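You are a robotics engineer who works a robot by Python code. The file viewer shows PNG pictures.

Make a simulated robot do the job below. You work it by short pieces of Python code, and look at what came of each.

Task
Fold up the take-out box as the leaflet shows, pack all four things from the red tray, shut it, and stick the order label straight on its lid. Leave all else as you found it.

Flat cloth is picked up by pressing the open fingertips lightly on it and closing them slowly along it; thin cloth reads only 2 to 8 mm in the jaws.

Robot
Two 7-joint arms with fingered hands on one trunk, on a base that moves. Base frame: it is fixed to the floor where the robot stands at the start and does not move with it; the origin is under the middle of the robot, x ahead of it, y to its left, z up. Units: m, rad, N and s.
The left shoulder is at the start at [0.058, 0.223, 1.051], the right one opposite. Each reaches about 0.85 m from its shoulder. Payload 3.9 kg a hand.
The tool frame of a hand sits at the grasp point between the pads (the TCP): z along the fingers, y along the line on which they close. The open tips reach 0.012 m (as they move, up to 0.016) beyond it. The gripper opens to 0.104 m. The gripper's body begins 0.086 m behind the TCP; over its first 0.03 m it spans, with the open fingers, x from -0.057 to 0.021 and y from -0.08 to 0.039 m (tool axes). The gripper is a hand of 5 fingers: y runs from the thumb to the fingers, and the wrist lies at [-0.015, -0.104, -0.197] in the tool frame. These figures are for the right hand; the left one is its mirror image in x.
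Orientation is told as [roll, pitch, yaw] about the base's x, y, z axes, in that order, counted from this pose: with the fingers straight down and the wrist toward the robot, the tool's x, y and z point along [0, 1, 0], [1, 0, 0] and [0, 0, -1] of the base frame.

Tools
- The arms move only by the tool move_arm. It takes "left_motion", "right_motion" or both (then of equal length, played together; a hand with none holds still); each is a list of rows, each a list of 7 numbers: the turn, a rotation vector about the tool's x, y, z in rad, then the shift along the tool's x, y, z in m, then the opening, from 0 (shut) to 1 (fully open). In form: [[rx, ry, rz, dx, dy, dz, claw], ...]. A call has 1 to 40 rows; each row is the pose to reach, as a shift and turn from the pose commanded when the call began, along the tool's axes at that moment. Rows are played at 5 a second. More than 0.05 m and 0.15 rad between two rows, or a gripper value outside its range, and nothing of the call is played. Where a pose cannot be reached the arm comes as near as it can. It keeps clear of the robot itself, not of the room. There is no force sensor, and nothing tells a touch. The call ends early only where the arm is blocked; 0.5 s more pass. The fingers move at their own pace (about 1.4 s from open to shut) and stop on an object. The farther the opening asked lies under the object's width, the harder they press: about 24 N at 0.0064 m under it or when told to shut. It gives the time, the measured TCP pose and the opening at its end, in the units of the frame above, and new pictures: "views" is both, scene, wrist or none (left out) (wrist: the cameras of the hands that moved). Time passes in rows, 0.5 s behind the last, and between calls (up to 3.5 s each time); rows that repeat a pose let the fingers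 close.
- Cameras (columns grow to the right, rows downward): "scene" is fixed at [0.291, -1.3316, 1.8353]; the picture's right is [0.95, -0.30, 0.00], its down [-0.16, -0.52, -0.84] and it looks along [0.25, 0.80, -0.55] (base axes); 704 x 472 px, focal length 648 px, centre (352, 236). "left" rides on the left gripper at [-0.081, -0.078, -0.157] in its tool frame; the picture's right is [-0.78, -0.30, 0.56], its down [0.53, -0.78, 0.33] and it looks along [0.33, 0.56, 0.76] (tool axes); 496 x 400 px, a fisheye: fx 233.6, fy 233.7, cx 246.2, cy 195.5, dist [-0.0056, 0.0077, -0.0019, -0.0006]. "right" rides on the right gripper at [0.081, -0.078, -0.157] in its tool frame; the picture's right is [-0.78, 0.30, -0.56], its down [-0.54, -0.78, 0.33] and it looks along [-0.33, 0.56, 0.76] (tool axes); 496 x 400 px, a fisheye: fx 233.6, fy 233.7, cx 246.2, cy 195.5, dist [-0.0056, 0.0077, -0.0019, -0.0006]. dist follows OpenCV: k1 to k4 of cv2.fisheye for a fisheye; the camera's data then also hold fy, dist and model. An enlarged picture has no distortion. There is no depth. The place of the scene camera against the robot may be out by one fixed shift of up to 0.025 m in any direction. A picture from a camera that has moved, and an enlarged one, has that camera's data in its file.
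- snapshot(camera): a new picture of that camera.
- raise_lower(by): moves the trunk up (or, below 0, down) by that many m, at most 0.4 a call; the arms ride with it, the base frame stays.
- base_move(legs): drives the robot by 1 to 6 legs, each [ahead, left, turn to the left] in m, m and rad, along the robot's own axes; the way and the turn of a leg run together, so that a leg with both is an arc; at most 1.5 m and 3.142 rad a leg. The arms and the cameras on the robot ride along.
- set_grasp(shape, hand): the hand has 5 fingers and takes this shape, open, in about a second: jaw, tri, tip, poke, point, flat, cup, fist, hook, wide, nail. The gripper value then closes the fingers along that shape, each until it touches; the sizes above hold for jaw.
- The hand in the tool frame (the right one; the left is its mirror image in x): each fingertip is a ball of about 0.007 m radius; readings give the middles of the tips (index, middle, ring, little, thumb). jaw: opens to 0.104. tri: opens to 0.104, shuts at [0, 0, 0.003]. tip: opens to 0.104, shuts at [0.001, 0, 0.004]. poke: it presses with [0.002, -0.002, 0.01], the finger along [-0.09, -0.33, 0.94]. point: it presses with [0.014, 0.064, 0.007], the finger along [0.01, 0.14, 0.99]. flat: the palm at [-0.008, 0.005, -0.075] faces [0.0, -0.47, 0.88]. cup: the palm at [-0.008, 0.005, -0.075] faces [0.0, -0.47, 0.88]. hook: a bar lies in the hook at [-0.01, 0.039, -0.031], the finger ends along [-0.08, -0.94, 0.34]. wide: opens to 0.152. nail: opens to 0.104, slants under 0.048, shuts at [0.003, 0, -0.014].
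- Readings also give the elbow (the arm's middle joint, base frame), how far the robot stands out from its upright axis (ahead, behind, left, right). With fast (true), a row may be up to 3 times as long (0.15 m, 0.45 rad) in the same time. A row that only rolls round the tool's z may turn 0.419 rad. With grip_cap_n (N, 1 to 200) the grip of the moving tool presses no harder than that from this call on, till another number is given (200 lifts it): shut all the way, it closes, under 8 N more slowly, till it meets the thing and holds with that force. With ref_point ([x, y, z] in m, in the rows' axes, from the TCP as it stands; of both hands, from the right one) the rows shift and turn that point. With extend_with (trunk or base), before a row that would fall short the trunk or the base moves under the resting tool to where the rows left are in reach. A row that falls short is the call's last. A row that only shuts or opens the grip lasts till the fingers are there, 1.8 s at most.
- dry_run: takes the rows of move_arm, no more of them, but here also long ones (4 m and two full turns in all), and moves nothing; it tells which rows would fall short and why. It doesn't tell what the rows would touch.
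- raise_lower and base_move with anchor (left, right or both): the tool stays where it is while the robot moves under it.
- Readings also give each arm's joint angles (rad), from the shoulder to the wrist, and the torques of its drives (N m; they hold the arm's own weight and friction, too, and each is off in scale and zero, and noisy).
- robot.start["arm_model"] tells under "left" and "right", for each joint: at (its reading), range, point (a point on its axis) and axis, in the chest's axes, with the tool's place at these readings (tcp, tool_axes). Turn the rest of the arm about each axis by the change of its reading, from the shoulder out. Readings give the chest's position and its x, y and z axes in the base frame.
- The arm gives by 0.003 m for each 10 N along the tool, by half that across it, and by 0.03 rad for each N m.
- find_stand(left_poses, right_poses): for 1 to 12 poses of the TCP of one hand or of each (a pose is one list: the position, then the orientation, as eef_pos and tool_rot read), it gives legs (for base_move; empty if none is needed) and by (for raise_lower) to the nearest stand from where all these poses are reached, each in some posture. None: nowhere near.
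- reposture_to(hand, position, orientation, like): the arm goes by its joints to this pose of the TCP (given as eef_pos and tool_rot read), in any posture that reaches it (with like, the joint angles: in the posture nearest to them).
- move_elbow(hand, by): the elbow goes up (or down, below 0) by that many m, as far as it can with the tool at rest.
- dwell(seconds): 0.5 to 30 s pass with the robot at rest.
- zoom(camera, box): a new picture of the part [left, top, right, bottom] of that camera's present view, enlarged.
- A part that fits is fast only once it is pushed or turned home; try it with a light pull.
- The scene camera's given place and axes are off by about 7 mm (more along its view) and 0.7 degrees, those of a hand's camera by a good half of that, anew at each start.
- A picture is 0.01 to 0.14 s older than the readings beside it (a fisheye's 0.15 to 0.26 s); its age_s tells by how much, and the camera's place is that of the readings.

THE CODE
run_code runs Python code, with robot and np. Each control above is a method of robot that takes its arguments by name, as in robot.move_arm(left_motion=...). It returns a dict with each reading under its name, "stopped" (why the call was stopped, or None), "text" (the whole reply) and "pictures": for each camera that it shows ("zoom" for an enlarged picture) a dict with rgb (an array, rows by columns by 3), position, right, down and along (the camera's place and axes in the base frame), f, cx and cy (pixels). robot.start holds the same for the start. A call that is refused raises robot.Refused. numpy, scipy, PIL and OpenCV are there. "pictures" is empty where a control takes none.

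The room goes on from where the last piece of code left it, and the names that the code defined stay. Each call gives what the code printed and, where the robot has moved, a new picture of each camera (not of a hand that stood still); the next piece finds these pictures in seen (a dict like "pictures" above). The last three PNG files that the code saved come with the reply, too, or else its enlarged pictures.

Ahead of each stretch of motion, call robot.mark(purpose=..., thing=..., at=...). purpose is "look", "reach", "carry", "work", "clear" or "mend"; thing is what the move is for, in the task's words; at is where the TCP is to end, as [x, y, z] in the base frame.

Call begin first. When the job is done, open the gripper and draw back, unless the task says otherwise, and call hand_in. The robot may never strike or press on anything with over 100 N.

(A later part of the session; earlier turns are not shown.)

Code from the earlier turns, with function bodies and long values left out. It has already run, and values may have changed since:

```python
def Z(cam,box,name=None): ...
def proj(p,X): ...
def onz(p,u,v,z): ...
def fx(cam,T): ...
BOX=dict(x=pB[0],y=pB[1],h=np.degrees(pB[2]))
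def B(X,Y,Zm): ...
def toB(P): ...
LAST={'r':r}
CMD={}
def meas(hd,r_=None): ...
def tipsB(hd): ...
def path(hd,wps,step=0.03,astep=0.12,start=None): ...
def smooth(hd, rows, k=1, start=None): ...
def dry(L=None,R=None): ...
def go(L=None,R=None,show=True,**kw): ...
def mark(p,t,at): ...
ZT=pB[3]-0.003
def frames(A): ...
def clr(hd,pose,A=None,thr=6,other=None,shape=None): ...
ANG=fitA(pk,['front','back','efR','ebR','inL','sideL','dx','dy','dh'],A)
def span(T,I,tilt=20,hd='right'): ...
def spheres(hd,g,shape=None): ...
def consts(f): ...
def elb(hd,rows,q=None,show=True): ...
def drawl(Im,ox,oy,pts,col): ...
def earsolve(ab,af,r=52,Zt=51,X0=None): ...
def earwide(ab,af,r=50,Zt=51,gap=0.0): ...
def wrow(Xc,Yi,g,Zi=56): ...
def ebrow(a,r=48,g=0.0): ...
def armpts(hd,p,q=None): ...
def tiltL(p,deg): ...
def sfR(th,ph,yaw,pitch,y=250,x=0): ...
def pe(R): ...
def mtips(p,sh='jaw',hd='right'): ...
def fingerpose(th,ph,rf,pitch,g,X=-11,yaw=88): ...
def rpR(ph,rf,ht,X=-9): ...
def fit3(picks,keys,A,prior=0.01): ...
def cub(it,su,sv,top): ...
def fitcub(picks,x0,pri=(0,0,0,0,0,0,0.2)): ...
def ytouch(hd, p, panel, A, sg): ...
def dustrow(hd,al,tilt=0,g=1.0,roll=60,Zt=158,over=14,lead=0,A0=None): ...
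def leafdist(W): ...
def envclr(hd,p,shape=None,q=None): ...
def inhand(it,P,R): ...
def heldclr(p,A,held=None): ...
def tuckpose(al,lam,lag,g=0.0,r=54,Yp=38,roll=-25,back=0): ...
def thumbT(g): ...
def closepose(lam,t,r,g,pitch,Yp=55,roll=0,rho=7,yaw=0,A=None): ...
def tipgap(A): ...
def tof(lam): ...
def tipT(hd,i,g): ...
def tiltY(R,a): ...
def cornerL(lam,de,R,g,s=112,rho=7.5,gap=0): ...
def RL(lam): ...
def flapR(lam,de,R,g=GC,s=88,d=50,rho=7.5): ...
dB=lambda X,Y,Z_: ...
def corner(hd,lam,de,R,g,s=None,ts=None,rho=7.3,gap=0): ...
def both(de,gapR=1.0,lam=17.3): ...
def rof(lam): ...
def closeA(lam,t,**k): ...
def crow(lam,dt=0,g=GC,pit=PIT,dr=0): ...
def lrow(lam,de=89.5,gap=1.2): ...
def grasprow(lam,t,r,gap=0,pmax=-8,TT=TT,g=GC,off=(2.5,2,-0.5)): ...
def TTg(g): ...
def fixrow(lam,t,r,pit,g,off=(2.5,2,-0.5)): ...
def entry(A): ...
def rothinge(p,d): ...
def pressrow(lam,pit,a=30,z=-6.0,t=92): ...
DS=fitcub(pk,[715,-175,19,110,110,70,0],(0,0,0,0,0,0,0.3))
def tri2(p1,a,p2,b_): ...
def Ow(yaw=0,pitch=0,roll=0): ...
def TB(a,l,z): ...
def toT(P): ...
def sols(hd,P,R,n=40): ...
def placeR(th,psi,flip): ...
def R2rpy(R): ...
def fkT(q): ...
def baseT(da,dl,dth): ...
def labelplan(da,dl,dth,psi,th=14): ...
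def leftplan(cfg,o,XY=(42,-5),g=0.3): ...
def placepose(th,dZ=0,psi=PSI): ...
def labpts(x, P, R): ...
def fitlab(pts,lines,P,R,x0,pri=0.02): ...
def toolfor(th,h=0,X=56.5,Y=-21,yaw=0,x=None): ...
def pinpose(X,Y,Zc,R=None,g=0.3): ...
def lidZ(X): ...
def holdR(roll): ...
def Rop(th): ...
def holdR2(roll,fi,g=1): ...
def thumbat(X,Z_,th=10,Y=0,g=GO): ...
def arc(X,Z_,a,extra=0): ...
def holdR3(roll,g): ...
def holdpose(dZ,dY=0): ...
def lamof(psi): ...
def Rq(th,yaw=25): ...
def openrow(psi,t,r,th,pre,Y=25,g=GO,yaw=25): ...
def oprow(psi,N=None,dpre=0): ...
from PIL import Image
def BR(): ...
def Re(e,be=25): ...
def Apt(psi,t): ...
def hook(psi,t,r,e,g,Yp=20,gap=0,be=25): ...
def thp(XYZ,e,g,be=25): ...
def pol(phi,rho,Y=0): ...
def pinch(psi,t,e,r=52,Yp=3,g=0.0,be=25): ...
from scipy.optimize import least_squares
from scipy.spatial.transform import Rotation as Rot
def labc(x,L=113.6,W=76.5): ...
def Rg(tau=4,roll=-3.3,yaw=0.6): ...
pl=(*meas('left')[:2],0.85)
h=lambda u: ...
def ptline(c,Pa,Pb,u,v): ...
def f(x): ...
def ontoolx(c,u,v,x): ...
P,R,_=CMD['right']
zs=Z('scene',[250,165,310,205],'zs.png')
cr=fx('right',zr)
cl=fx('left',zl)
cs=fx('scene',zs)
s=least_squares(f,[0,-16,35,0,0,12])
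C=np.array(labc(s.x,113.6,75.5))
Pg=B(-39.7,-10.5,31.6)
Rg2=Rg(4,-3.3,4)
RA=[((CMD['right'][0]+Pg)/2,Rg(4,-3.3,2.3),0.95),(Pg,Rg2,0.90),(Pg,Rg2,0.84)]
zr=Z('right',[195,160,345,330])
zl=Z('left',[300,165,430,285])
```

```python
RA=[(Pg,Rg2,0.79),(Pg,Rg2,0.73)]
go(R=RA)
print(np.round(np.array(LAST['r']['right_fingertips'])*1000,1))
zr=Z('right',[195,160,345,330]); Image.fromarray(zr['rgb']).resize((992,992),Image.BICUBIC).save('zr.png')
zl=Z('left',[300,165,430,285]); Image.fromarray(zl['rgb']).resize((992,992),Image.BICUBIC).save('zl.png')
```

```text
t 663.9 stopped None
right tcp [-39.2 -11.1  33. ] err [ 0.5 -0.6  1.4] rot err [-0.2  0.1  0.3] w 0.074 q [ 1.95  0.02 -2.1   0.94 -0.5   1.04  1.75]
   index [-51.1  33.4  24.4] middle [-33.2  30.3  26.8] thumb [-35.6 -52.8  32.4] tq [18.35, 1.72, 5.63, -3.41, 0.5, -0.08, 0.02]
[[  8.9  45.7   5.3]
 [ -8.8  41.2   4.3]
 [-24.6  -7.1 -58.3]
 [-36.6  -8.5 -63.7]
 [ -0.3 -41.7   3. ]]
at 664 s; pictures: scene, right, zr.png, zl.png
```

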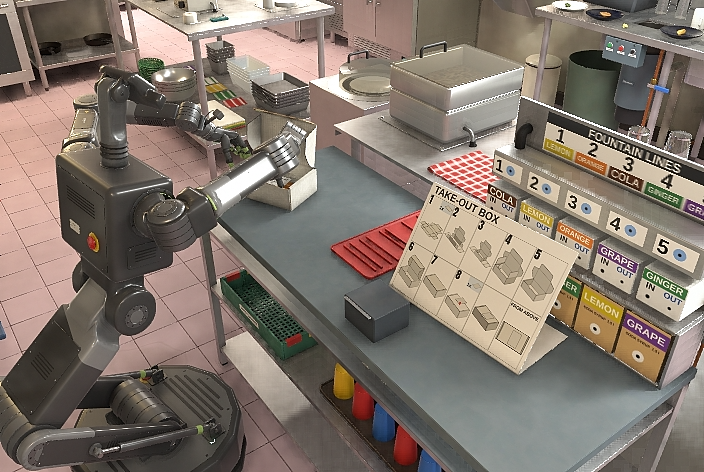

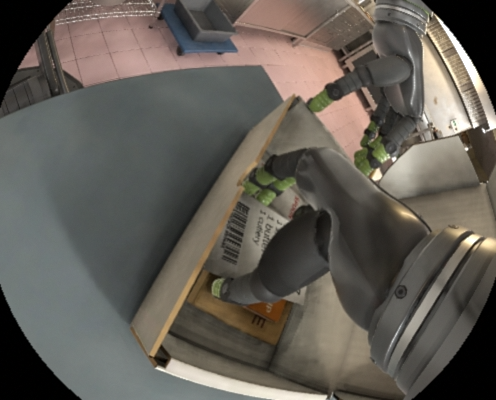

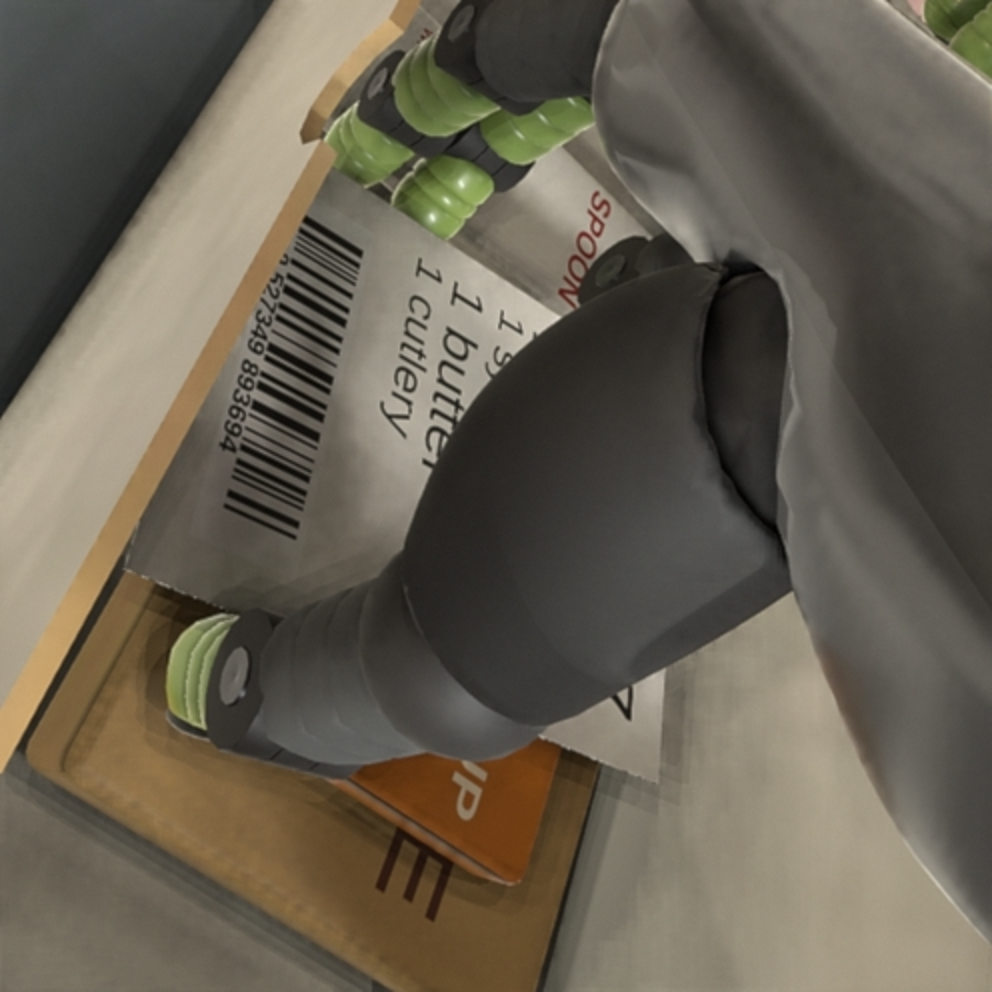

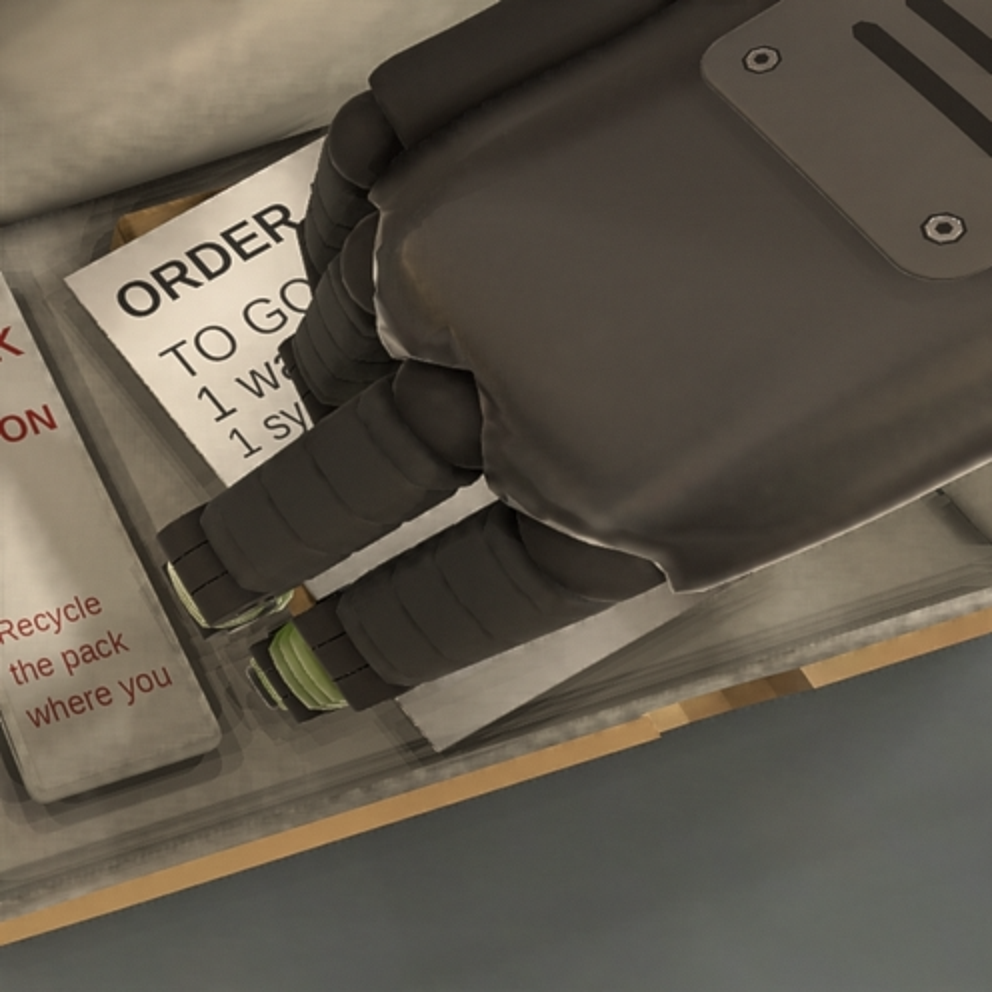

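```python
RA=[(Pg+dB(x,0,z),Rg2,0.70) for x,z in [(0.5,2),(1.5,6),(3,12),(4.5,18),(6,25)]]
mark('mend','order label',RA[-1][0]); go(R=RA)
print(np.round(np.array(LAST['r']['right_fingertips'])*1000,1))
zr=Z('right',[195,160,345,330]); Image.fromarray(zr['rgb']).resize((992,992),Image.BICUBIC).save('zr.png')
zl=Z('left',[300,150,440,285]); Image.fromarray(zl['rgb']).resize((992,992),Image.BICUBIC).save('zl.png')
zs=Z('scene',[250,160,310,205],'zs.png')
```

```text
t 665.4 stopped None
right tcp [-32.3 -12.1  58. ] err [ 1.4 -1.6  1.4] rot err [-0.1  0.3  0.3] w 0.0747 q [ 1.98  0.01 -2.08  0.89 -0.48  1.1   1.76]
   index [-44.2  30.7  50.5] middle [-26.4  31.   52.2] thumb [-28.7 -57.   57.7] tq [18.64, 2.11, 5.46, -3.63, 0.5, -0.14, 0.05]
[[  8.9  43.9   4.4]
 [ -8.9  42.8   4. ]
 [-25.3  -7.7 -56.6]
 [-36.6  -7.6 -62.4]
 [  0.  -44.9   2.8]]
at 665 s; pictures: scene, right, zr.png, zl.png, zs.png
```

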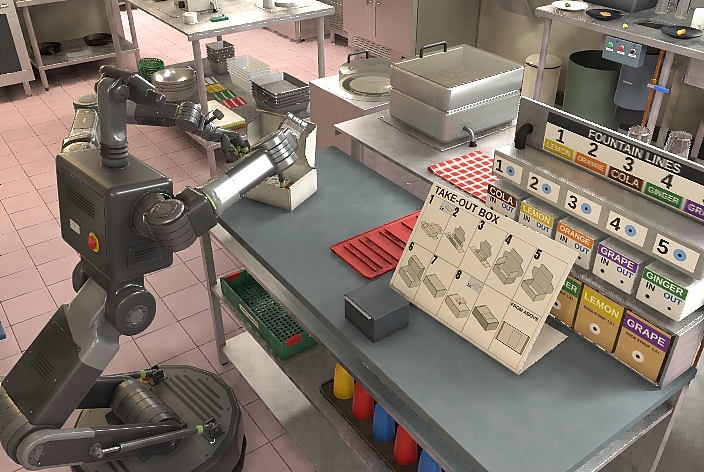

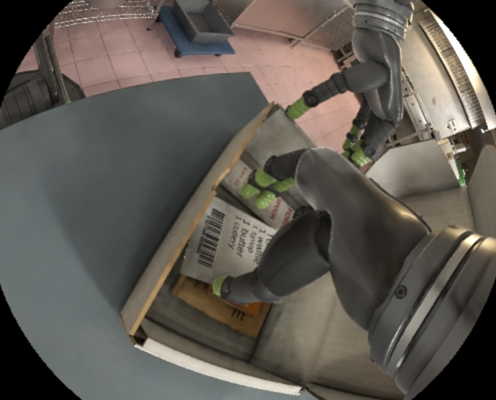

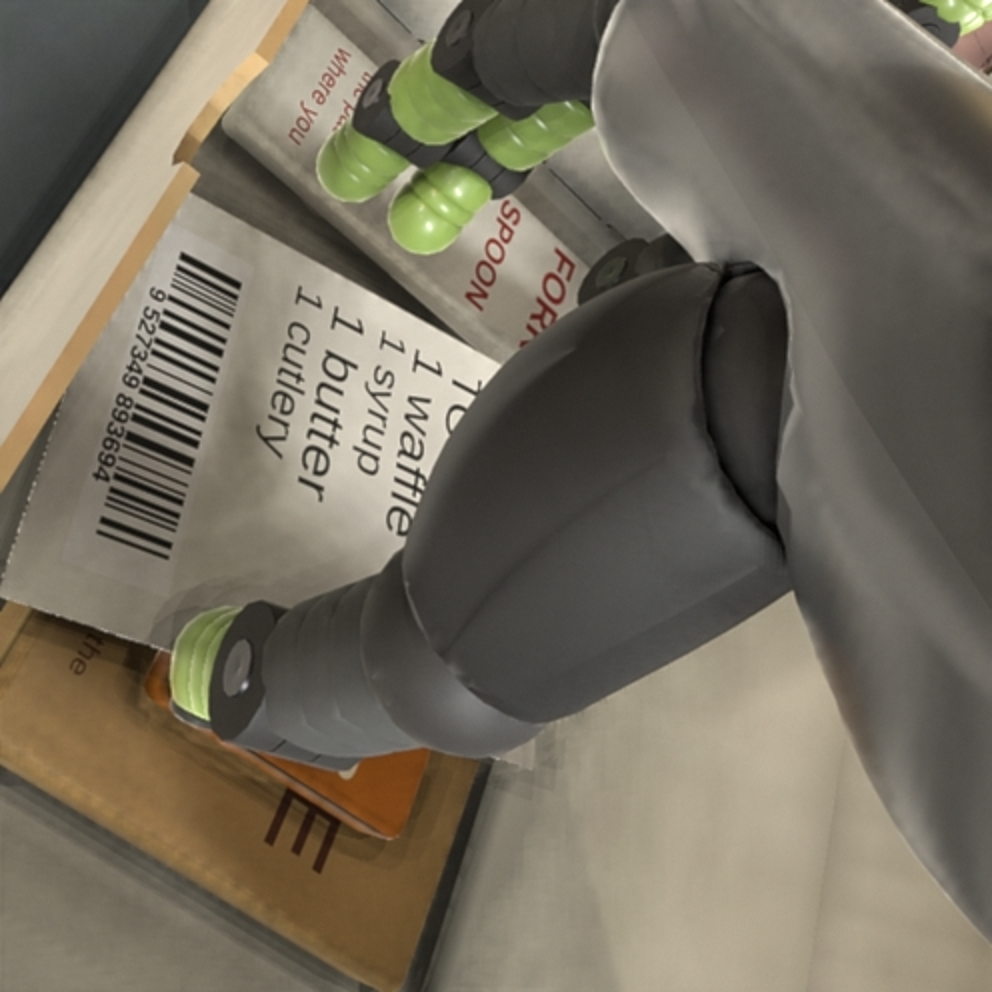

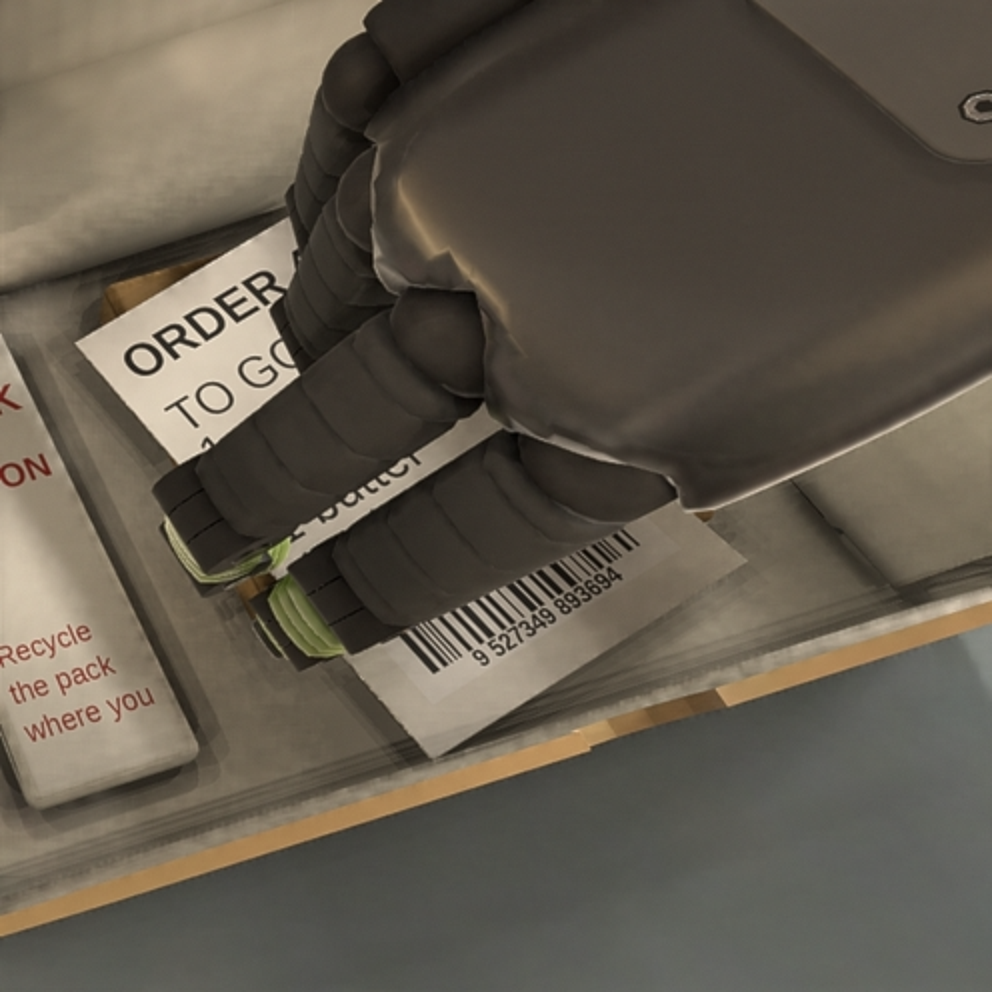

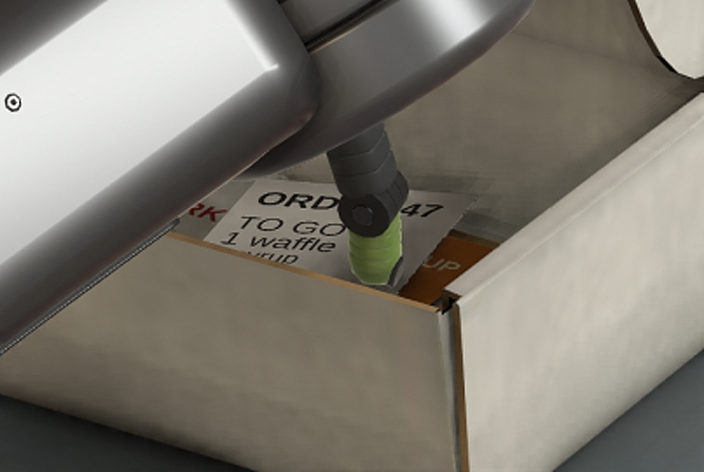

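```python
cr=fx('right',zr); cl=fx('left',zl); cs=fx('scene',zs)
obs=[(cl,h(76),h(343),0),(cl,h(436),h(758),2),(cl,h(748),h(561),3),(cr,h(531),h(768),1),(cs,477,194,1)]
lines=[(cr,h(192),h(194),0,2),(cr,h(500),h(365),0,2),(cr,h(165),h(649),1,3),(cr,h(5),h(599),1,3),(cr,h(40),h(462),2,3)]
s=least_squares(f,[0,-16,35,0,0,12]); print(s.x.round(1),np.round(s.fun,1)); C=np.array(labc(s.x,113.6,75.5)); print(C.round(1))
for X in (-50,-43,-36,-30):
    tl_=(X-C[2,0])/(C[0,0]-C[2,0]); tr_=(X-C[3,0])/(C[1,0]-C[3,0]); print(X,(C[2]+tl_*(C[0]-C[2])).round(1),(C[3]+tr_*(C[1]-C[3])).round(1))
print('syrup corner',toB(onz(cr,h(150),h(690),ZT+0.033)).round(1),toB(onz(cr,h(390),h(838),ZT+0.033)).round(1))
```

```text
[ -9.5 -10.6  34.   -3.9   0.8  11.8] [ 0.1 -0.5 -0.1 -0.1  0.1 -0.7 -0.7 -0.3 -0.3 -0.3 -0.4  0.   0.   0.4
  0.5]
[[ 38.4  37.9  30.6]
 [ 53.9 -35.8  35.8]
 [-72.8  14.6  32.2]
 [-57.3 -59.1  37.4]]
-50 [-50.   19.4  31.9] [-50.  -57.6  37.3]
-43 [-43.   20.8  31.8] [-43.  -56.1  37.2]
-36 [-36.   22.3  31.7] [-36.  -54.7  37.1]
-30 [-30.   23.6  31.6] [-30.  -53.4  37. ]
syrup corner [-24.9 -58.5  33. ] [ 30.3 -58.8  33. ]
at 665 s; pictures: none, as the robot has not moved
```

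```python
Rg3=Rg(4,-3.3,8)
def gp(X,Y,Z_,g): return (B(X,Y,Z_),Rg3,g)
RA=[(B(-38,-13,55),Rg(4,-3.3,6),0.78),gp(-42,-15.5,50,0.85),gp(-42.6,-15.5,43,0.85),gp(-42.6,-15.5,36,0.85),gp(-42.6,-15.3,31.6,0.85),
    gp(-42.6,-13.5,31.4,0.80),gp(-42.6,-11,31.4,0.74),gp(-42.6,-10.5,31.4,0.64),gp(-42.6,-10.5,31.4,0.64),gp(-42.6,-10.5,31.4,0.64),gp(-42.6,-10.5,31.4,0.64)]
RA+=[gp(-42.6+x,-10.5,31.4+z,0.64) for x,z in [(0.5,2),(2,6),(4,12),(6,18),(8,25)]]
mark('mend','order label',RA[-1][0]); go(R=RA)
print(np.round(np.array(LAST['r']['right_fingertips'])*1000,1))
zr=Z('right',[195,160,345,330]); Image.fromarray(zr['rgb']).resize((992,992),Image.BICUBIC).save('zr.png')
zl=Z('left',[300,150,440,285]); Image.fromarray(zl['rgb']).resize((992,992),Image.BICUBIC).save('zl.png')
zs=Z('scene',[250,160,310,205],'zs.png')
```

```text
t 669.5 stopped None
right tcp [-35.3 -10.5  58.9] err [-0.7  0.   2.5] rot err [-0.2  0.1  0.2] w 0.0655 q [ 1.96 -0.01 -2.06  0.85 -0.49  1.16  1.7 ]
   index [-49.4  28.4  52.2] middle [-31.2  29.4  53.4] thumb [-30.1 -52.   58.3] tq [19.07, 2.56, 5.45, -3.73, 0.46, -0.17, 0.03]
[[  8.7  40.8   3.7]
 [ -9.5  39.1   3.8]
 [-24.5  -5.2 -56.5]
 [-36.   -8.6 -62.9]
 [  1.  -41.7   3. ]]
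at 670 s; pictures: scene, right, zr.png, zl.png, zs.png
```

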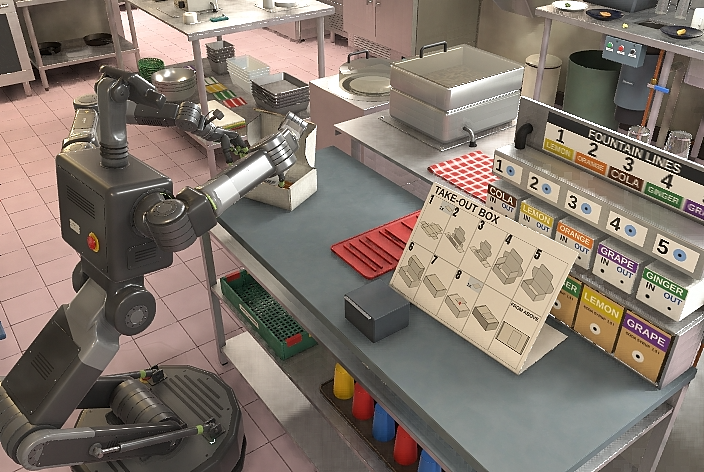

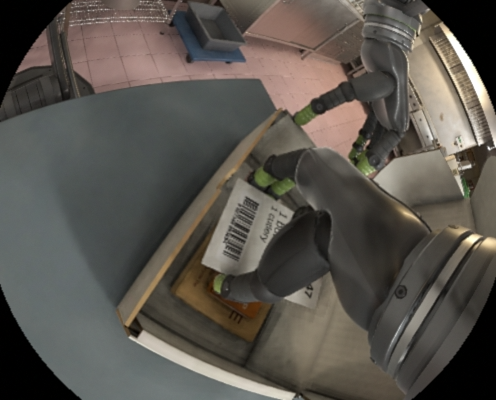

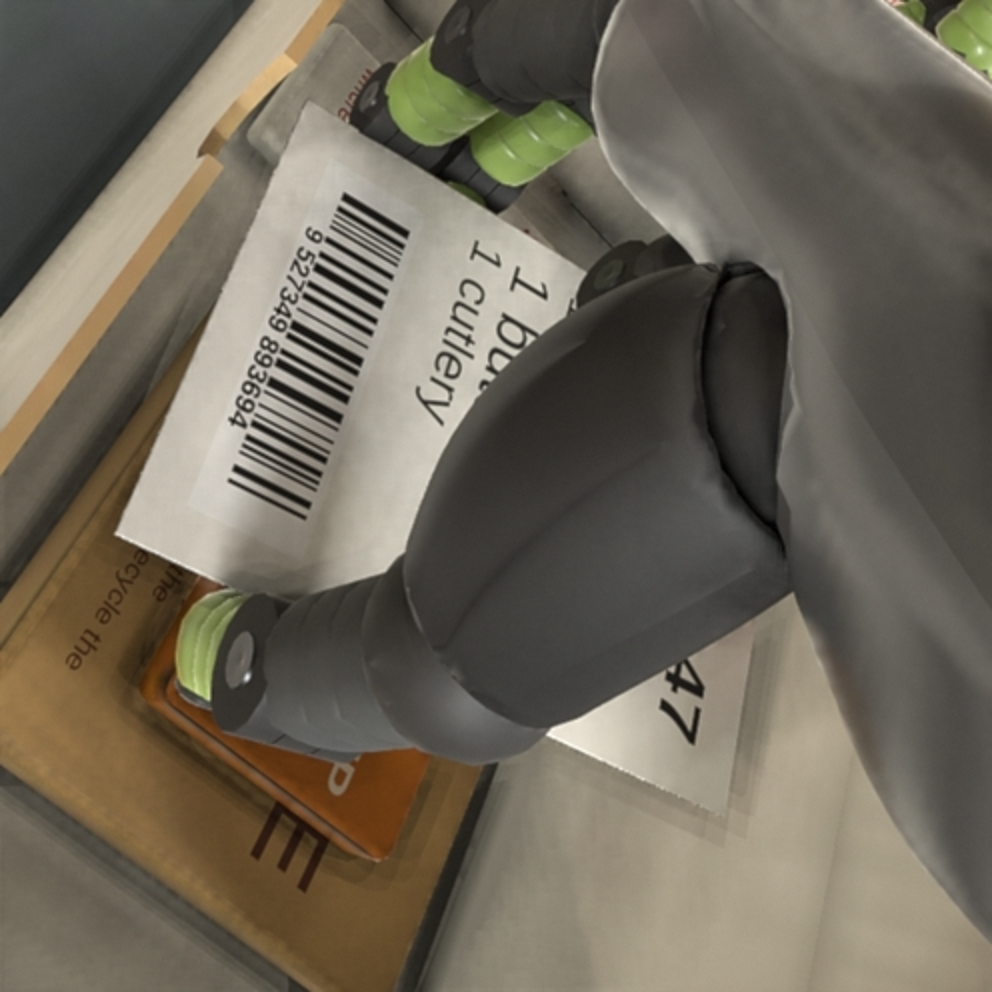

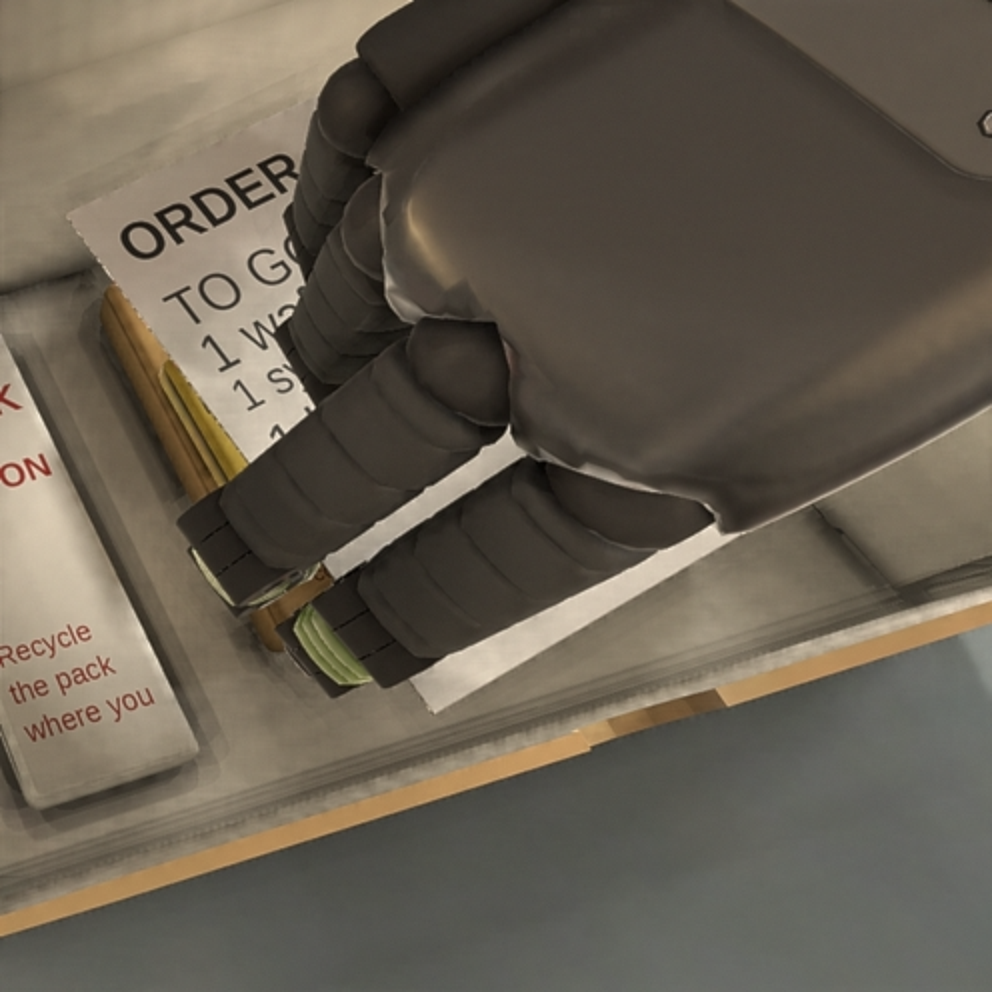

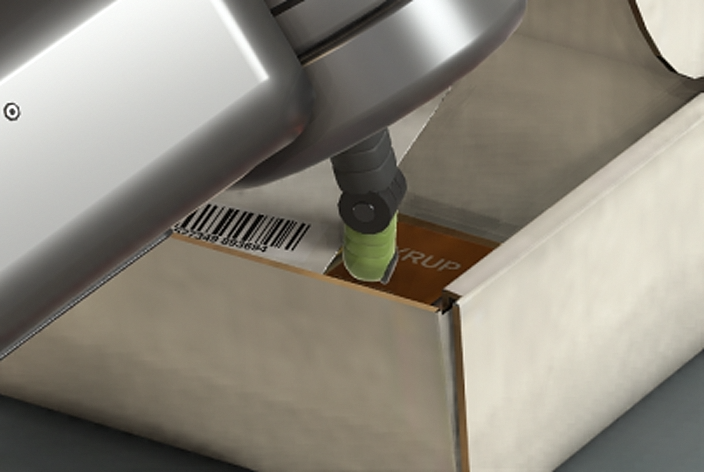

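```python
cr=fx('right',zr); cl=fx('left',zl); cs=fx('scene',zs)
obs=[(cl,h(67),h(214),0),(cl,h(433),h(713),2),(cr,h(307),h(100),2),(cr,h(115),h(533),3),(cr,h(718),h(817),1)]
lines=[(cr,h(585),h(270),0,2),(cs,450,88,1,3),(cs,325,272,1,3),(cl,h(730),h(535),2,3)]
s=least_squares(f,[0,-8,64,0,0,8]); print(s.x.round(1),np.round(s.fun,1)); C=np.array(labc(s.x,113.6,75.5)); print(C.round(1))
m=meas('right')
CT=np.array([m[1].T@(B(*c)-m[0]) for c in C]); print((CT*1000).round(1))
print('syrup corner',toB(onz(cr,h(142),h(690),ZT+0.033)).round(1),toB(onz(cr,h(380),h(860),ZT+0.033)).round(1))
```

```text
[-5.4 -2.5 70.2  3.5 -8.2  9.8] [-0.9 -0.5  0.1 -0.2 -0.  -0.2 -0.4  0.2  0.1 -0.2 -0.3  0.1  0.2  0.4]
[[ 43.2  44.1  80.6]
 [ 56.7 -30.1  76.1]
 [-67.6  25.   64.4]
 [-54.1 -49.2  59.8]]
[[-86.9  41.4 -18.6]
 [-89.1 -33.5  -9.5]
 [ 26.3  39.3  -9.6]
 [ 24.1 -35.6  -0.5]]
syrup corner [-25.6 -57.8  33. ] [ 30.1 -57.6  33. ]
at 670 s; pictures: none, as the robot has not moved
```

```python
zd=Z('scene',[335,270,425,350],'zd.png')
print(DS)
def Rw(head,tau=0,roll=0):
    # tool y along world heading 'head'; tau tilts the top toward +x of the tool; roll<0 lowers the finger side
    R0=np.array([[-1,0,0],[0,1,0],[0,0,-1.]])
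    return Rot.from_euler('z',head-90,degrees=True).as_matrix()@Rot.from_euler('x',roll,degrees=True).as_matrix()@Rot.from_euler('y',-tau,degrees=True).as_matrix()@R0
hd=np.radians(DS[2]); ua=np.array([np.cos(hd),np.sin(hd),0]); ul=np.array([-np.sin(hd),np.cos(hd),0]); Dc=np.array([DS[0],DS[1],ZT+DS[5]/1000])
for nm,P,head in [('front',Dc-ua*(0.054+0.02),109.2),('left',Dc+ul*(0.0585+0.02),19.2),('corner',Dc-ua*0.055+ul*0.058,64)]:
    p=(P,Rw(head,-4,-5),0.64)
    rows=path('right',[(B(-35,-10,140),Rg3,0.64,0.05),((B(-35,-10,140)+P)/2+[0,0,0.06],Rw((142+head)/2,0,-4),0.64,0.05),(P+[0,0,0.06],p[1],0.64,0.05),p+(0.03,)],step=0.05,astep=0.14)
    print(nm,len(rows),P.round(3)); dry(R=rows[:40])
    q=None
    for r_ in rows[::4]+[rows[-1]]:
        o,q=envclr('right',r_,q=q); 
    print(o,q.round(2))
```

```text
[  0.71922135  -0.17327387  19.23437716 108.4740825  117.12536947
  73.87064717   1.36535694]
front 20 [ 0.649 -0.198  0.864]
every row is in reach
right fingertips at the last pose, as now bent (base frame): [[0.633, -0.163, 0.858], [0.651, -0.159, 0.857], [0.683, -0.19, 0.921], [0.696, -0.187, 0.926], [0.669, -0.238, 0.866]]
{'leaf': ('little_tip', 166), 'forearm': 234, 'label': 104, 'elbow': [-722.0, -459.0, 211.0], 'err': 0.0, 'margin': 0.07} [ 2.63  1.77 -2.17  1.39 -1.2   1.93  1.57]
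left 20 [ 0.693 -0.099  0.864]
right hand would fall short: row 12, 13, 14, 15, 16, 17, 18, 19, 20 (row 12: joint 3, 7 at its end (1 is at the shoulder); short by 0.015 m and 0.052 rad; another posture of the arm reaches the last pose; with extend_with the robot looks for a place from which the rows are in reach)
right fingertips at the last pose, as now bent (base frame): [[0.734, -0.077, 0.858], [0.738, -0.095, 0.857], [0.708, -0.127, 0.921], [0.71, -0.139, 0.926], [0.659, -0.112, 0.866]]
{'leaf': ('index_tip', 94), 'forearm': 263, 'label': 97, 'elbow': [-683.0, -393.0, 467.0], 'err': 0.0, 'margin': 0.0} [ 0.26  2.31 -0.73  1.98 -0.74  0.3   3.  ]
corner 18 [ 0.648 -0.137  0.864]
every row is in reach
right fingertips at the last pose, as now bent (base frame): [[0.663, -0.096, 0.858], [0.679, -0.106, 0.857], [0.68, -0.151, 0.921], [0.69, -0.157, 0.926], [0.635, -0.175, 0.866]]
{'leaf': ('little_tip', 134), 'forearm': 276, 'label': 98, 'elbow': [-755.0, -431.0, 154.0], 'err': 0.0, 'margin': 0.28} [ 2.69  1.99 -2.07  1.78 -1.41  1.63  2.47]
at 670 s; pictures: scene, zd.png
```

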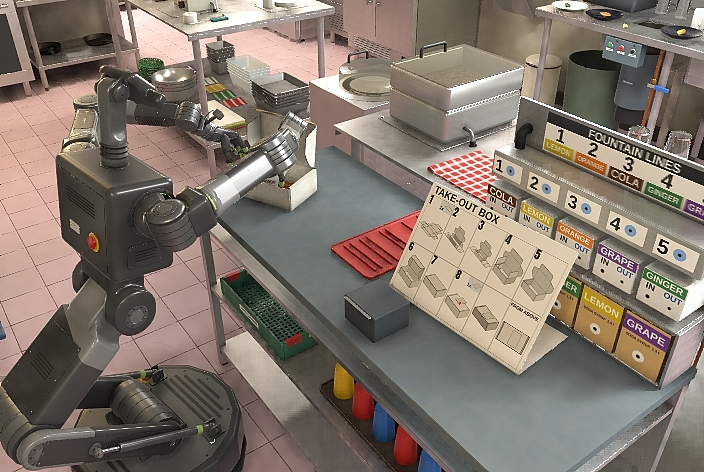

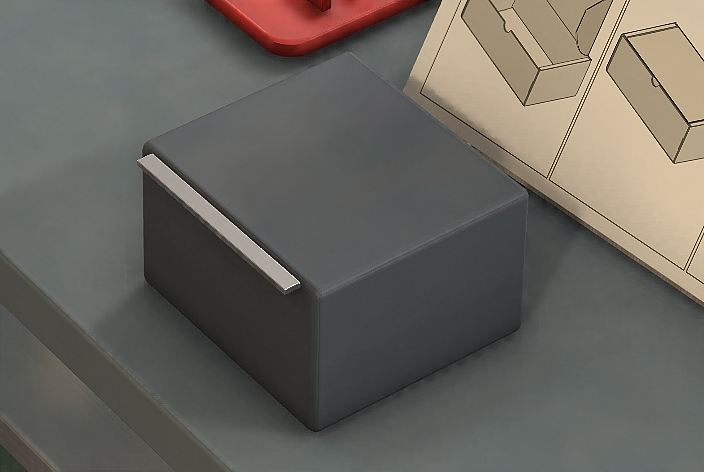

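```python
cd=fx('scene',zd)
top=[onz(cd,u,v,ZT+0.0735) for u,v in [(141,146),(348,50),(530,192),(319,295)]]
print(np.round(top,4)); 
Cc=Dc-ua*DS[3]/2000+ul*DS[4]/2000; print('corner from DS',Cc.round(4))
print('lip',[ (((onz(cd,u,v,ZT+0.0735)-Cc)@np.c_[ua,ul])*1000).round(1) for u,v in [(137,162),(150,155),(287,290),(300,284)]])
# label plane in the tool -> hand orientation that lays it level
nT=np.cross(CT[0]-CT[2],CT[2]-CT[3]); nT/=np.linalg.norm(nT); 
if nT[2]>0: nT=-nT
aT=(CT[0]+CT[1]-CT[2]-CT[3]); aT/=np.linalg.norm(aT); bT=np.cross(nT,aT); cT=CT.mean(0)
print(nT.round(3),aT.round(3),bT.round(3),cT)
def labpose(c,head,pitch=0,roll=0,g=0.64):
    # label centre c (world), header along world heading, pitch>0: far end down
    RLb=Rot.from_euler('ZYX',[head,pitch,roll],degrees=True).as_matrix()
    R=RLb@np.c_[aT,bT,nT].T
    return (np.array(c)-R@cT,R,g)
HEAD=DS[2]-45
dg=np.array([np.cos(np.radians(HEAD)),np.sin(np.radians(HEAD)),0])
cpark=Cc+dg*0.037
hp=labpose(cpark+[0,0,0.032],HEAD); print(hp[0].round(4),np.round(R2rpy(hp[1]),2))
bh=BOX['h']
wps=[labpose(B(-8,-4,105),bh+9,-6,3)+(0.018,),labpose(B(-35,-10,135),bh+5,-4,2)+(0.025,),labpose(B(-95,-60,150),bh-8,-2,0)+(0.035,),
     labpose([0.66,0.20,ZT+0.155],bh-35)+(0.045,),labpose([0.67,-0.04,ZT+0.145],HEAD+8)+(0.04,),labpose(cpark+[0,0.015,0.05],HEAD)+(0.03,),hp+(0.015,)]
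RA=smooth('right',path('right',wps,step=0.045,astep=0.12),k=1); print(len(RA))
F=frames(ANG)
for p in RA[:14]:
    Cw=np.array([toB(p[0]+p[1]@c) for c in CT]); print(toB(p[0]).round(0),'label X',Cw[:,0].max().round(0),'Y',Cw[:,1].min().round(0),'Z',Cw[:,2].min().round(0),clr('right',p,ANG,thr=12,other=pl))
d=dry(R=RA)
```

```text
[[ 0.6485 -0.1358  0.8635]
 [ 0.7508 -0.0994  0.8635]
 [ 0.7898 -0.2111  0.8635]
 [ 0.6883 -0.2457  0.8635]]
corner from DS [ 0.6487 -0.1358  0.8639]
lip [array([-7.6, -7.4]), array([-0.7, -6.9]), array([  -7., -107.]), array([  -0.7, -107.1])]
[ 0.076 -0.123 -0.99 ] [-0.997  0.019 -0.079] [ 0.029  0.992 -0.121] [-0.03139714  0.00290979 -0.00952748]
[ 0.6518 -0.1408  0.8892] [0.08 0.12 1.1 ]
26
[-36. -11.  69.] label X 56.0 Y -49.0 Z 71.0 {}
[-37. -11.  82.] label X 55.0 Y -50.0 Z 84.0 {}
[-42. -12.  96.] label X 51.0 Y -50.0 Z 98.0 {}
[-52. -14. 110.] label X 39.0 Y -51.0 Z 113.0 {}
[-68. -19. 123.] label X 23.0 Y -55.0 Z 127.0 {}
[-86. -30. 131.] label X 2.0 Y -65.0 Z 136.0 {}
[-107.  -44.  137.] label X -16.0 Y -85.0 Z 142.0 {}
[-126.  -64.  141.] label X -33.0 Y -110.0 Z 147.0 {}
[-144.  -93.  143.] label X -49.0 Y -146.0 Z 149.0 {}
[-161. -128.  144.] label X -64.0 Y -187.0 Z 150.0 {}
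[-178. -162.  145.] label X -80.0 Y -227.0 Z 151.0 {}
[-195. -196.  146.] label X -97.0 Y -266.0 Z 153.0 {}
[-212. -231.  147.] label X -114.0 Y -306.0 Z 154.0 {}
[-231. -264.  148.] label X -134.0 Y -343.0 Z 154.0 {}
every row is in reach
right fingertips at the last pose, as now bent (base frame): [[0.667, -0.101, 0.882], [0.682, -0.111, 0.881], [0.684, -0.154, 0.946], [0.695, -0.16, 0.951], [0.638, -0.178, 0.893]]
at 670 s; pictures: scene
```

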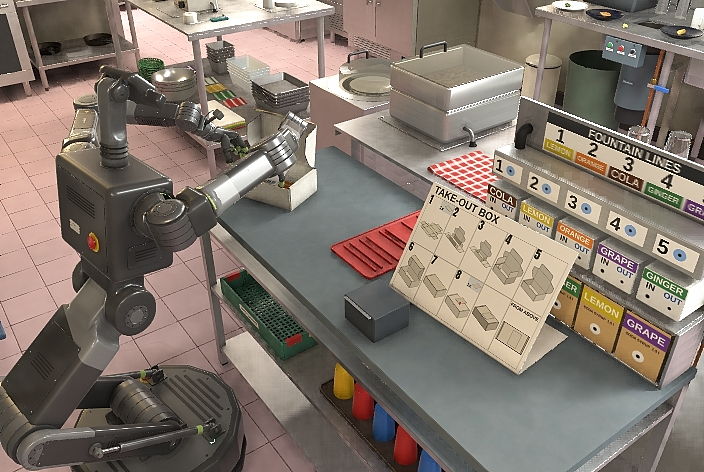

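```python
mark('mend','order label',RA[-1][0]); go(R=RA)
print(np.round(np.array(LAST['r']['right_fingertips'])*1000,1))
zr=Z('right',[170,150,360,350]); Image.fromarray(zr['rgb']).resize((992,992),Image.BICUBIC).save('zr.png')
zd=Z('scene',[320,255,420,345],'zd.png')
```

```text
t 676.0 stopped None
right tcp [-440.  -522.6  100.5] err [ 4.3 -3.1  1.3] rot err [0.1 0.1 0.8] w 0.0655 q [ 2.57  1.89 -1.97  1.72 -1.35  1.64  2.5 ]
   index [-405.2 -500.6   92.5] middle [-400.8 -518.3   91.2] thumb [-479.7 -535.5  102.6] tq [2.65, -11.17, 7.09, 0.51, 0.36, -0.38, 0.03]
[[  8.7  40.8   3.7]
 [ -9.5  39.1   3.8]
 [-24.5  -5.2 -56.5]
 [-35.5  -7.7 -61.8]
 [  1.  -41.7   3. ]]
at 676 s; pictures: scene, right, zr.png, zd.png
```

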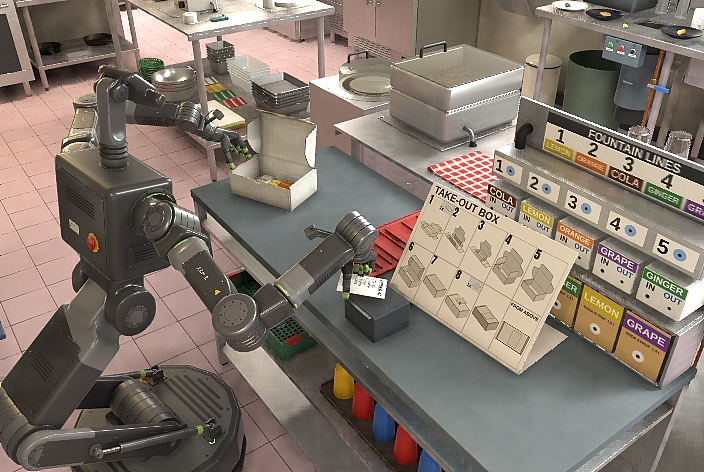

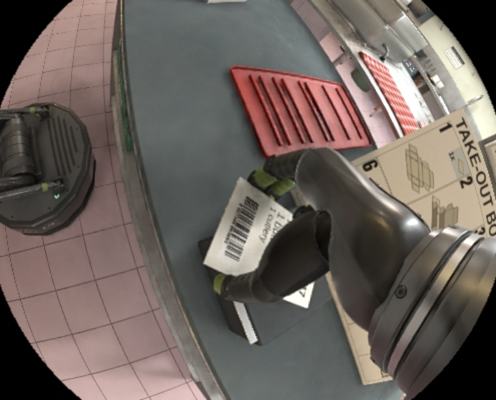

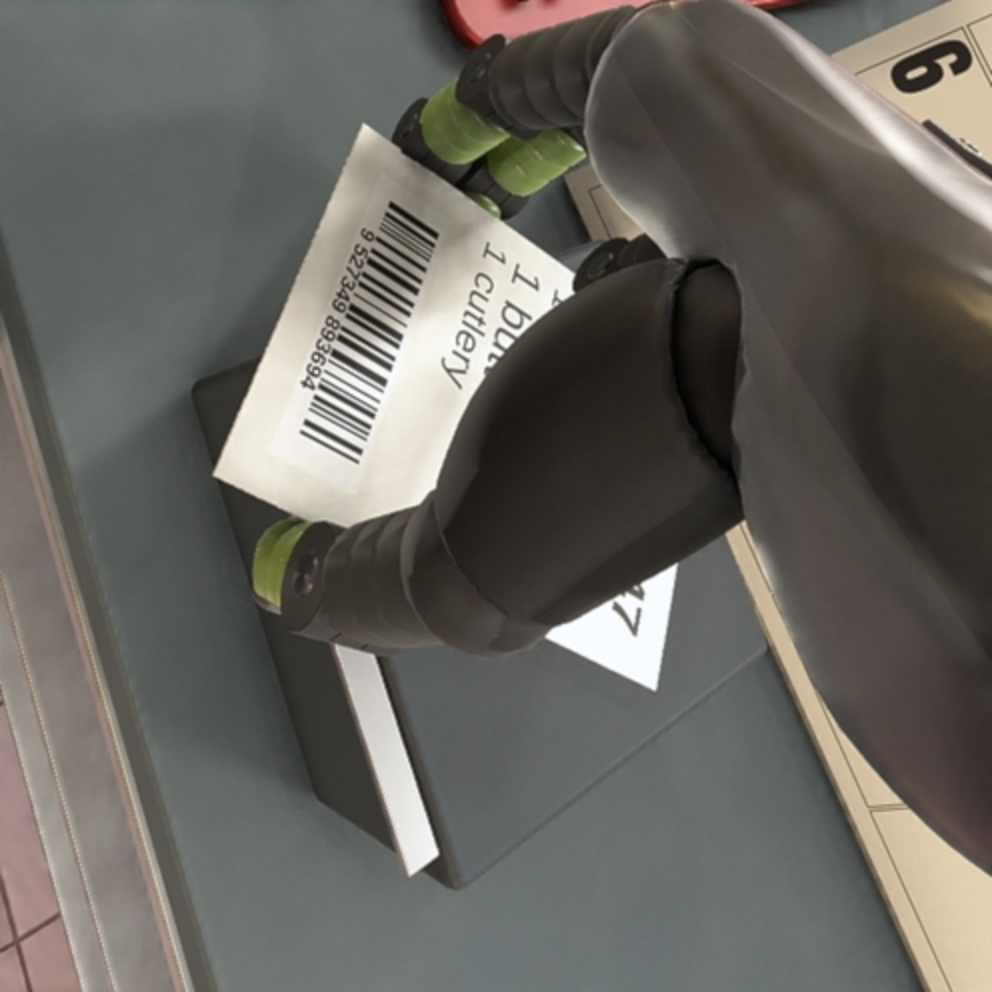

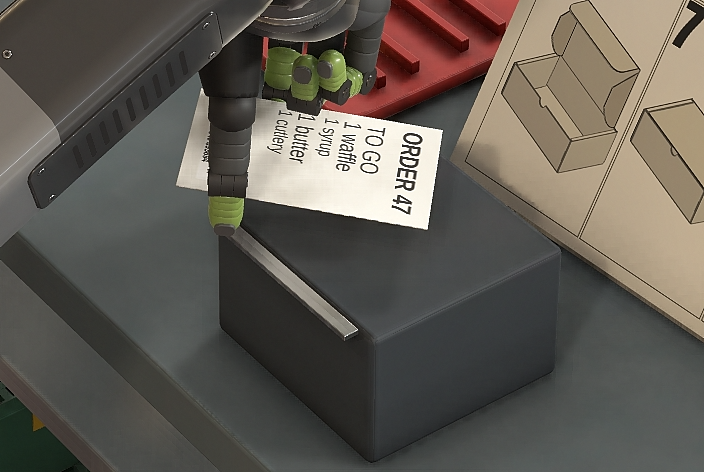

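```python
cr=fx('right',zr); cd=fx('scene',zd)
def toD(P): return np.r_[(P-Cc)@ua,(P-Cc)@ul,P[2]-ZT]*1000
for nm,a,b in [('NR',(176,186),(213,474)),('FR',(428,228),(657,690)),('lip front',(345,339),(410,877)),('lip back',(358,332),(439,855))]:
    o=tri2(cd,a,cr,(h(b[0]),h(b[1]))); print(nm,toD(o[0]).round(1),o[1])
m=meas('right')
print('model corners',[toD(m[0]+m[1]@c).round(1) for c in CT])
for i,(u,v) in [(2,(363,123)),(3,(213,474)),(1,(657,690))]: print(i,np.round(np.array(proj(cr,m[0]+m[1]@CT[i])[:2])*2+0.5),(u,v))
print('scene FL,FR,NR',[np.round(proj(cd,m[0]+m[1]@CT[i])[:2]) for i in (0,1,3)])
print('bottom FL corner (right cam)',toD(onz(cr,h(190),h(385),ZT)).round(1),'bottom FR',toD(onz(cr,h(315),h(795),ZT)).round(1),'top FR',toD(onz(cr,h(457),h(890),ZT+0.072)).round(1))
print('tips',[toD(B(*t)).round(1) for t in tipsB('right')[[0,1,4]]])
```

```text
NR [-33.2 -14.  110.6] 1.4
FR [ 48.3 -93.3  98.3] 1.4
lip front [  -8.7 -107.4   72.9] 0.9
lip back [  -1.3 -107.2   73.1] 0.8
model corners [array([ 98.7, -39.2, 107. ]), array([ 46.1, -93.4, 106.9]), array([ 17.2,  39.9, 107.2]), array([-35.4, -14.3, 107.1])]
2 [354. 133.] (363, 123)
3 [200. 481.] (213, 474)
1 [683. 702.] (657, 690)
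scene FL,FR,NR [array([440., 115.]), array([424., 216.]), array([171., 195.])]
bottom FL corner (right cam) [0.2 3.1 0. ] bottom FR [  -1.2 -114.     0. ] top FR [   0.  -115.5   72. ]
tips [array([28.6, 28. , 92.5]), array([40.1, 13.8, 91.2]), array([-24.1, -35.2, 102.6])]
at 676 s; pictures: none, as the robot has not moved
```

```python
def fitlabW(obs,lines,x0,L=113.6,W=75.5):
    def cor(x):
        R=Rot.from_euler('ZYX',x[3:6],degrees=True).as_matrix()
        return [x[:3]/1000+R@np.array([a*L/2000,b*W/2000,0]) for a,b in [(1,1),(1,-1),(-1,1),(-1,-1)]]
    def ff(x):
        C=cor(x); r=[]
        for c,u,v,i in obs:
            r+=list((np.array(proj(c,C[i])[:2])-[u,v])/c['f']*np.linalg.norm(C[i]-c['position'])*1000)
        for c,u,v,i,j in lines:
            a=np.array(proj(c,C[i])[:2]); b=np.array(proj(c,C[j])[:2]); d=(b-a)/np.linalg.norm(b-a); w=np.array([u,v])-a
            r.append((w[0]*d[1]-w[1]*d[0])/c['f']*np.linalg.norm(C[i]-c['position'])*1000)
        return r
    s=least_squares(ff,np.array(x0,float)); print('fit',s.x.round(1),'res',np.round(s.fun,1)); return s.x,np.array(cor(s.x))
def setCT(Cw):
    global CT,nT,aT,bT,cT
    m=meas('right'); CT=np.array([m[1].T@(c-m[0]) for c in Cw])
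    nT=np.cross(CT[0]-CT[2],CT[2]-CT[3]); nT/=np.linalg.norm(nT)
    if nT[2]>0: nT=-nT
    aT=(CT[0]+CT[1]-CT[2]-CT[3]); aT/=np.linalg.norm(aT); bT=np.cross(nT,aT); cT=CT.mean(0); print((CT*1000).round(1))
x,Cw=fitlabW([(cr,h(363),h(123),2),(cr,h(213),h(474),3),(cr,h(657),h(690),1),(cd,176,186,3),(cd,428,228,1),(cd,443,130,0)],[],[*(cpark*1000+[0,0,30]),HEAD,5,0])
setCT(Cw); print([toD(c).round(1) for c in Cw])
err=meas('right')[0]-CMD['right'][0]; print(err)
tgt=np.r_[cpark[:2],ZT+0.0735+0.0018]
def lp(c,*a,**k):
    p=labpose(c,*a,**k); return (p[0]-err*[0.5,0.5,1],p[1],p[2])
RA=path('right',[lp(tgt+[0,0,0.010],HEAD,2.5)+(0.011,),lp(tgt,HEAD,1.5)+(0.004,)])
P,R,_=RA[-1]
RA+=[(P,R,0.64),(P,R,0.72),(P,R,0.80),(P,R,0.88),(P,R,0.95)]
d=dry(R=RA)
if d.startswith('every'):
    mark('mend','order label',P); go(R=RA)
    zr=Z('right',[170,150,360,350]); Image.fromarray(zr['rgb']).resize((992,992),Image.BICUBIC).save('zr.png')
    zd=Z('scene',[320,255,420,345],'zd.png')
```

```text
fit [ 689.3 -149.6  893.6  -25.1    5.8   -1.2] res [ 0.7  0.9  0.9 -0.2  0.6 -0.4 -0.4  0.5 -1.   0.3 -0.7 -0. ]
[[-88.7  44.3  -9. ]
 [-90.6 -30.8  -1.5]
 [ 24.9  41.2 -11.2]
 [ 22.9 -33.9  -3.7]]
[array([100.6, -38.8,  97. ]), array([ 47.9, -92.9,  98.6]), array([ 19.8,  40.2, 108.4]), array([-32.9, -13.9, 110. ])]
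[0.00523569 0.00080741 0.00126231]
every row is in reach
right fingertips at the last pose, as now bent (base frame): [[0.664, -0.103, 0.852], [0.679, -0.113, 0.852], [0.676, -0.155, 0.917], [0.685, -0.161, 0.922], [0.634, -0.18, 0.861]]
t 679.8 stopped None
right tcp [-444.6 -522.4   70.4] err [ 3.8 -4.6  2. ] rot err [0.2 0.1 0.3] w 0.0969 q [ 2.53  1.98 -1.98  1.81 -1.42  1.54  2.45]
   index [-397.7 -498.    60.8] middle [-389.4 -512.7   61.2] thumb [-498.7 -541.1   73.8] tq [1.69, -10.18, 6.94, 0.59, 0.38, -0.4, 0.04]
at 680 s; pictures: scene, right, zr.png, zd.png
```

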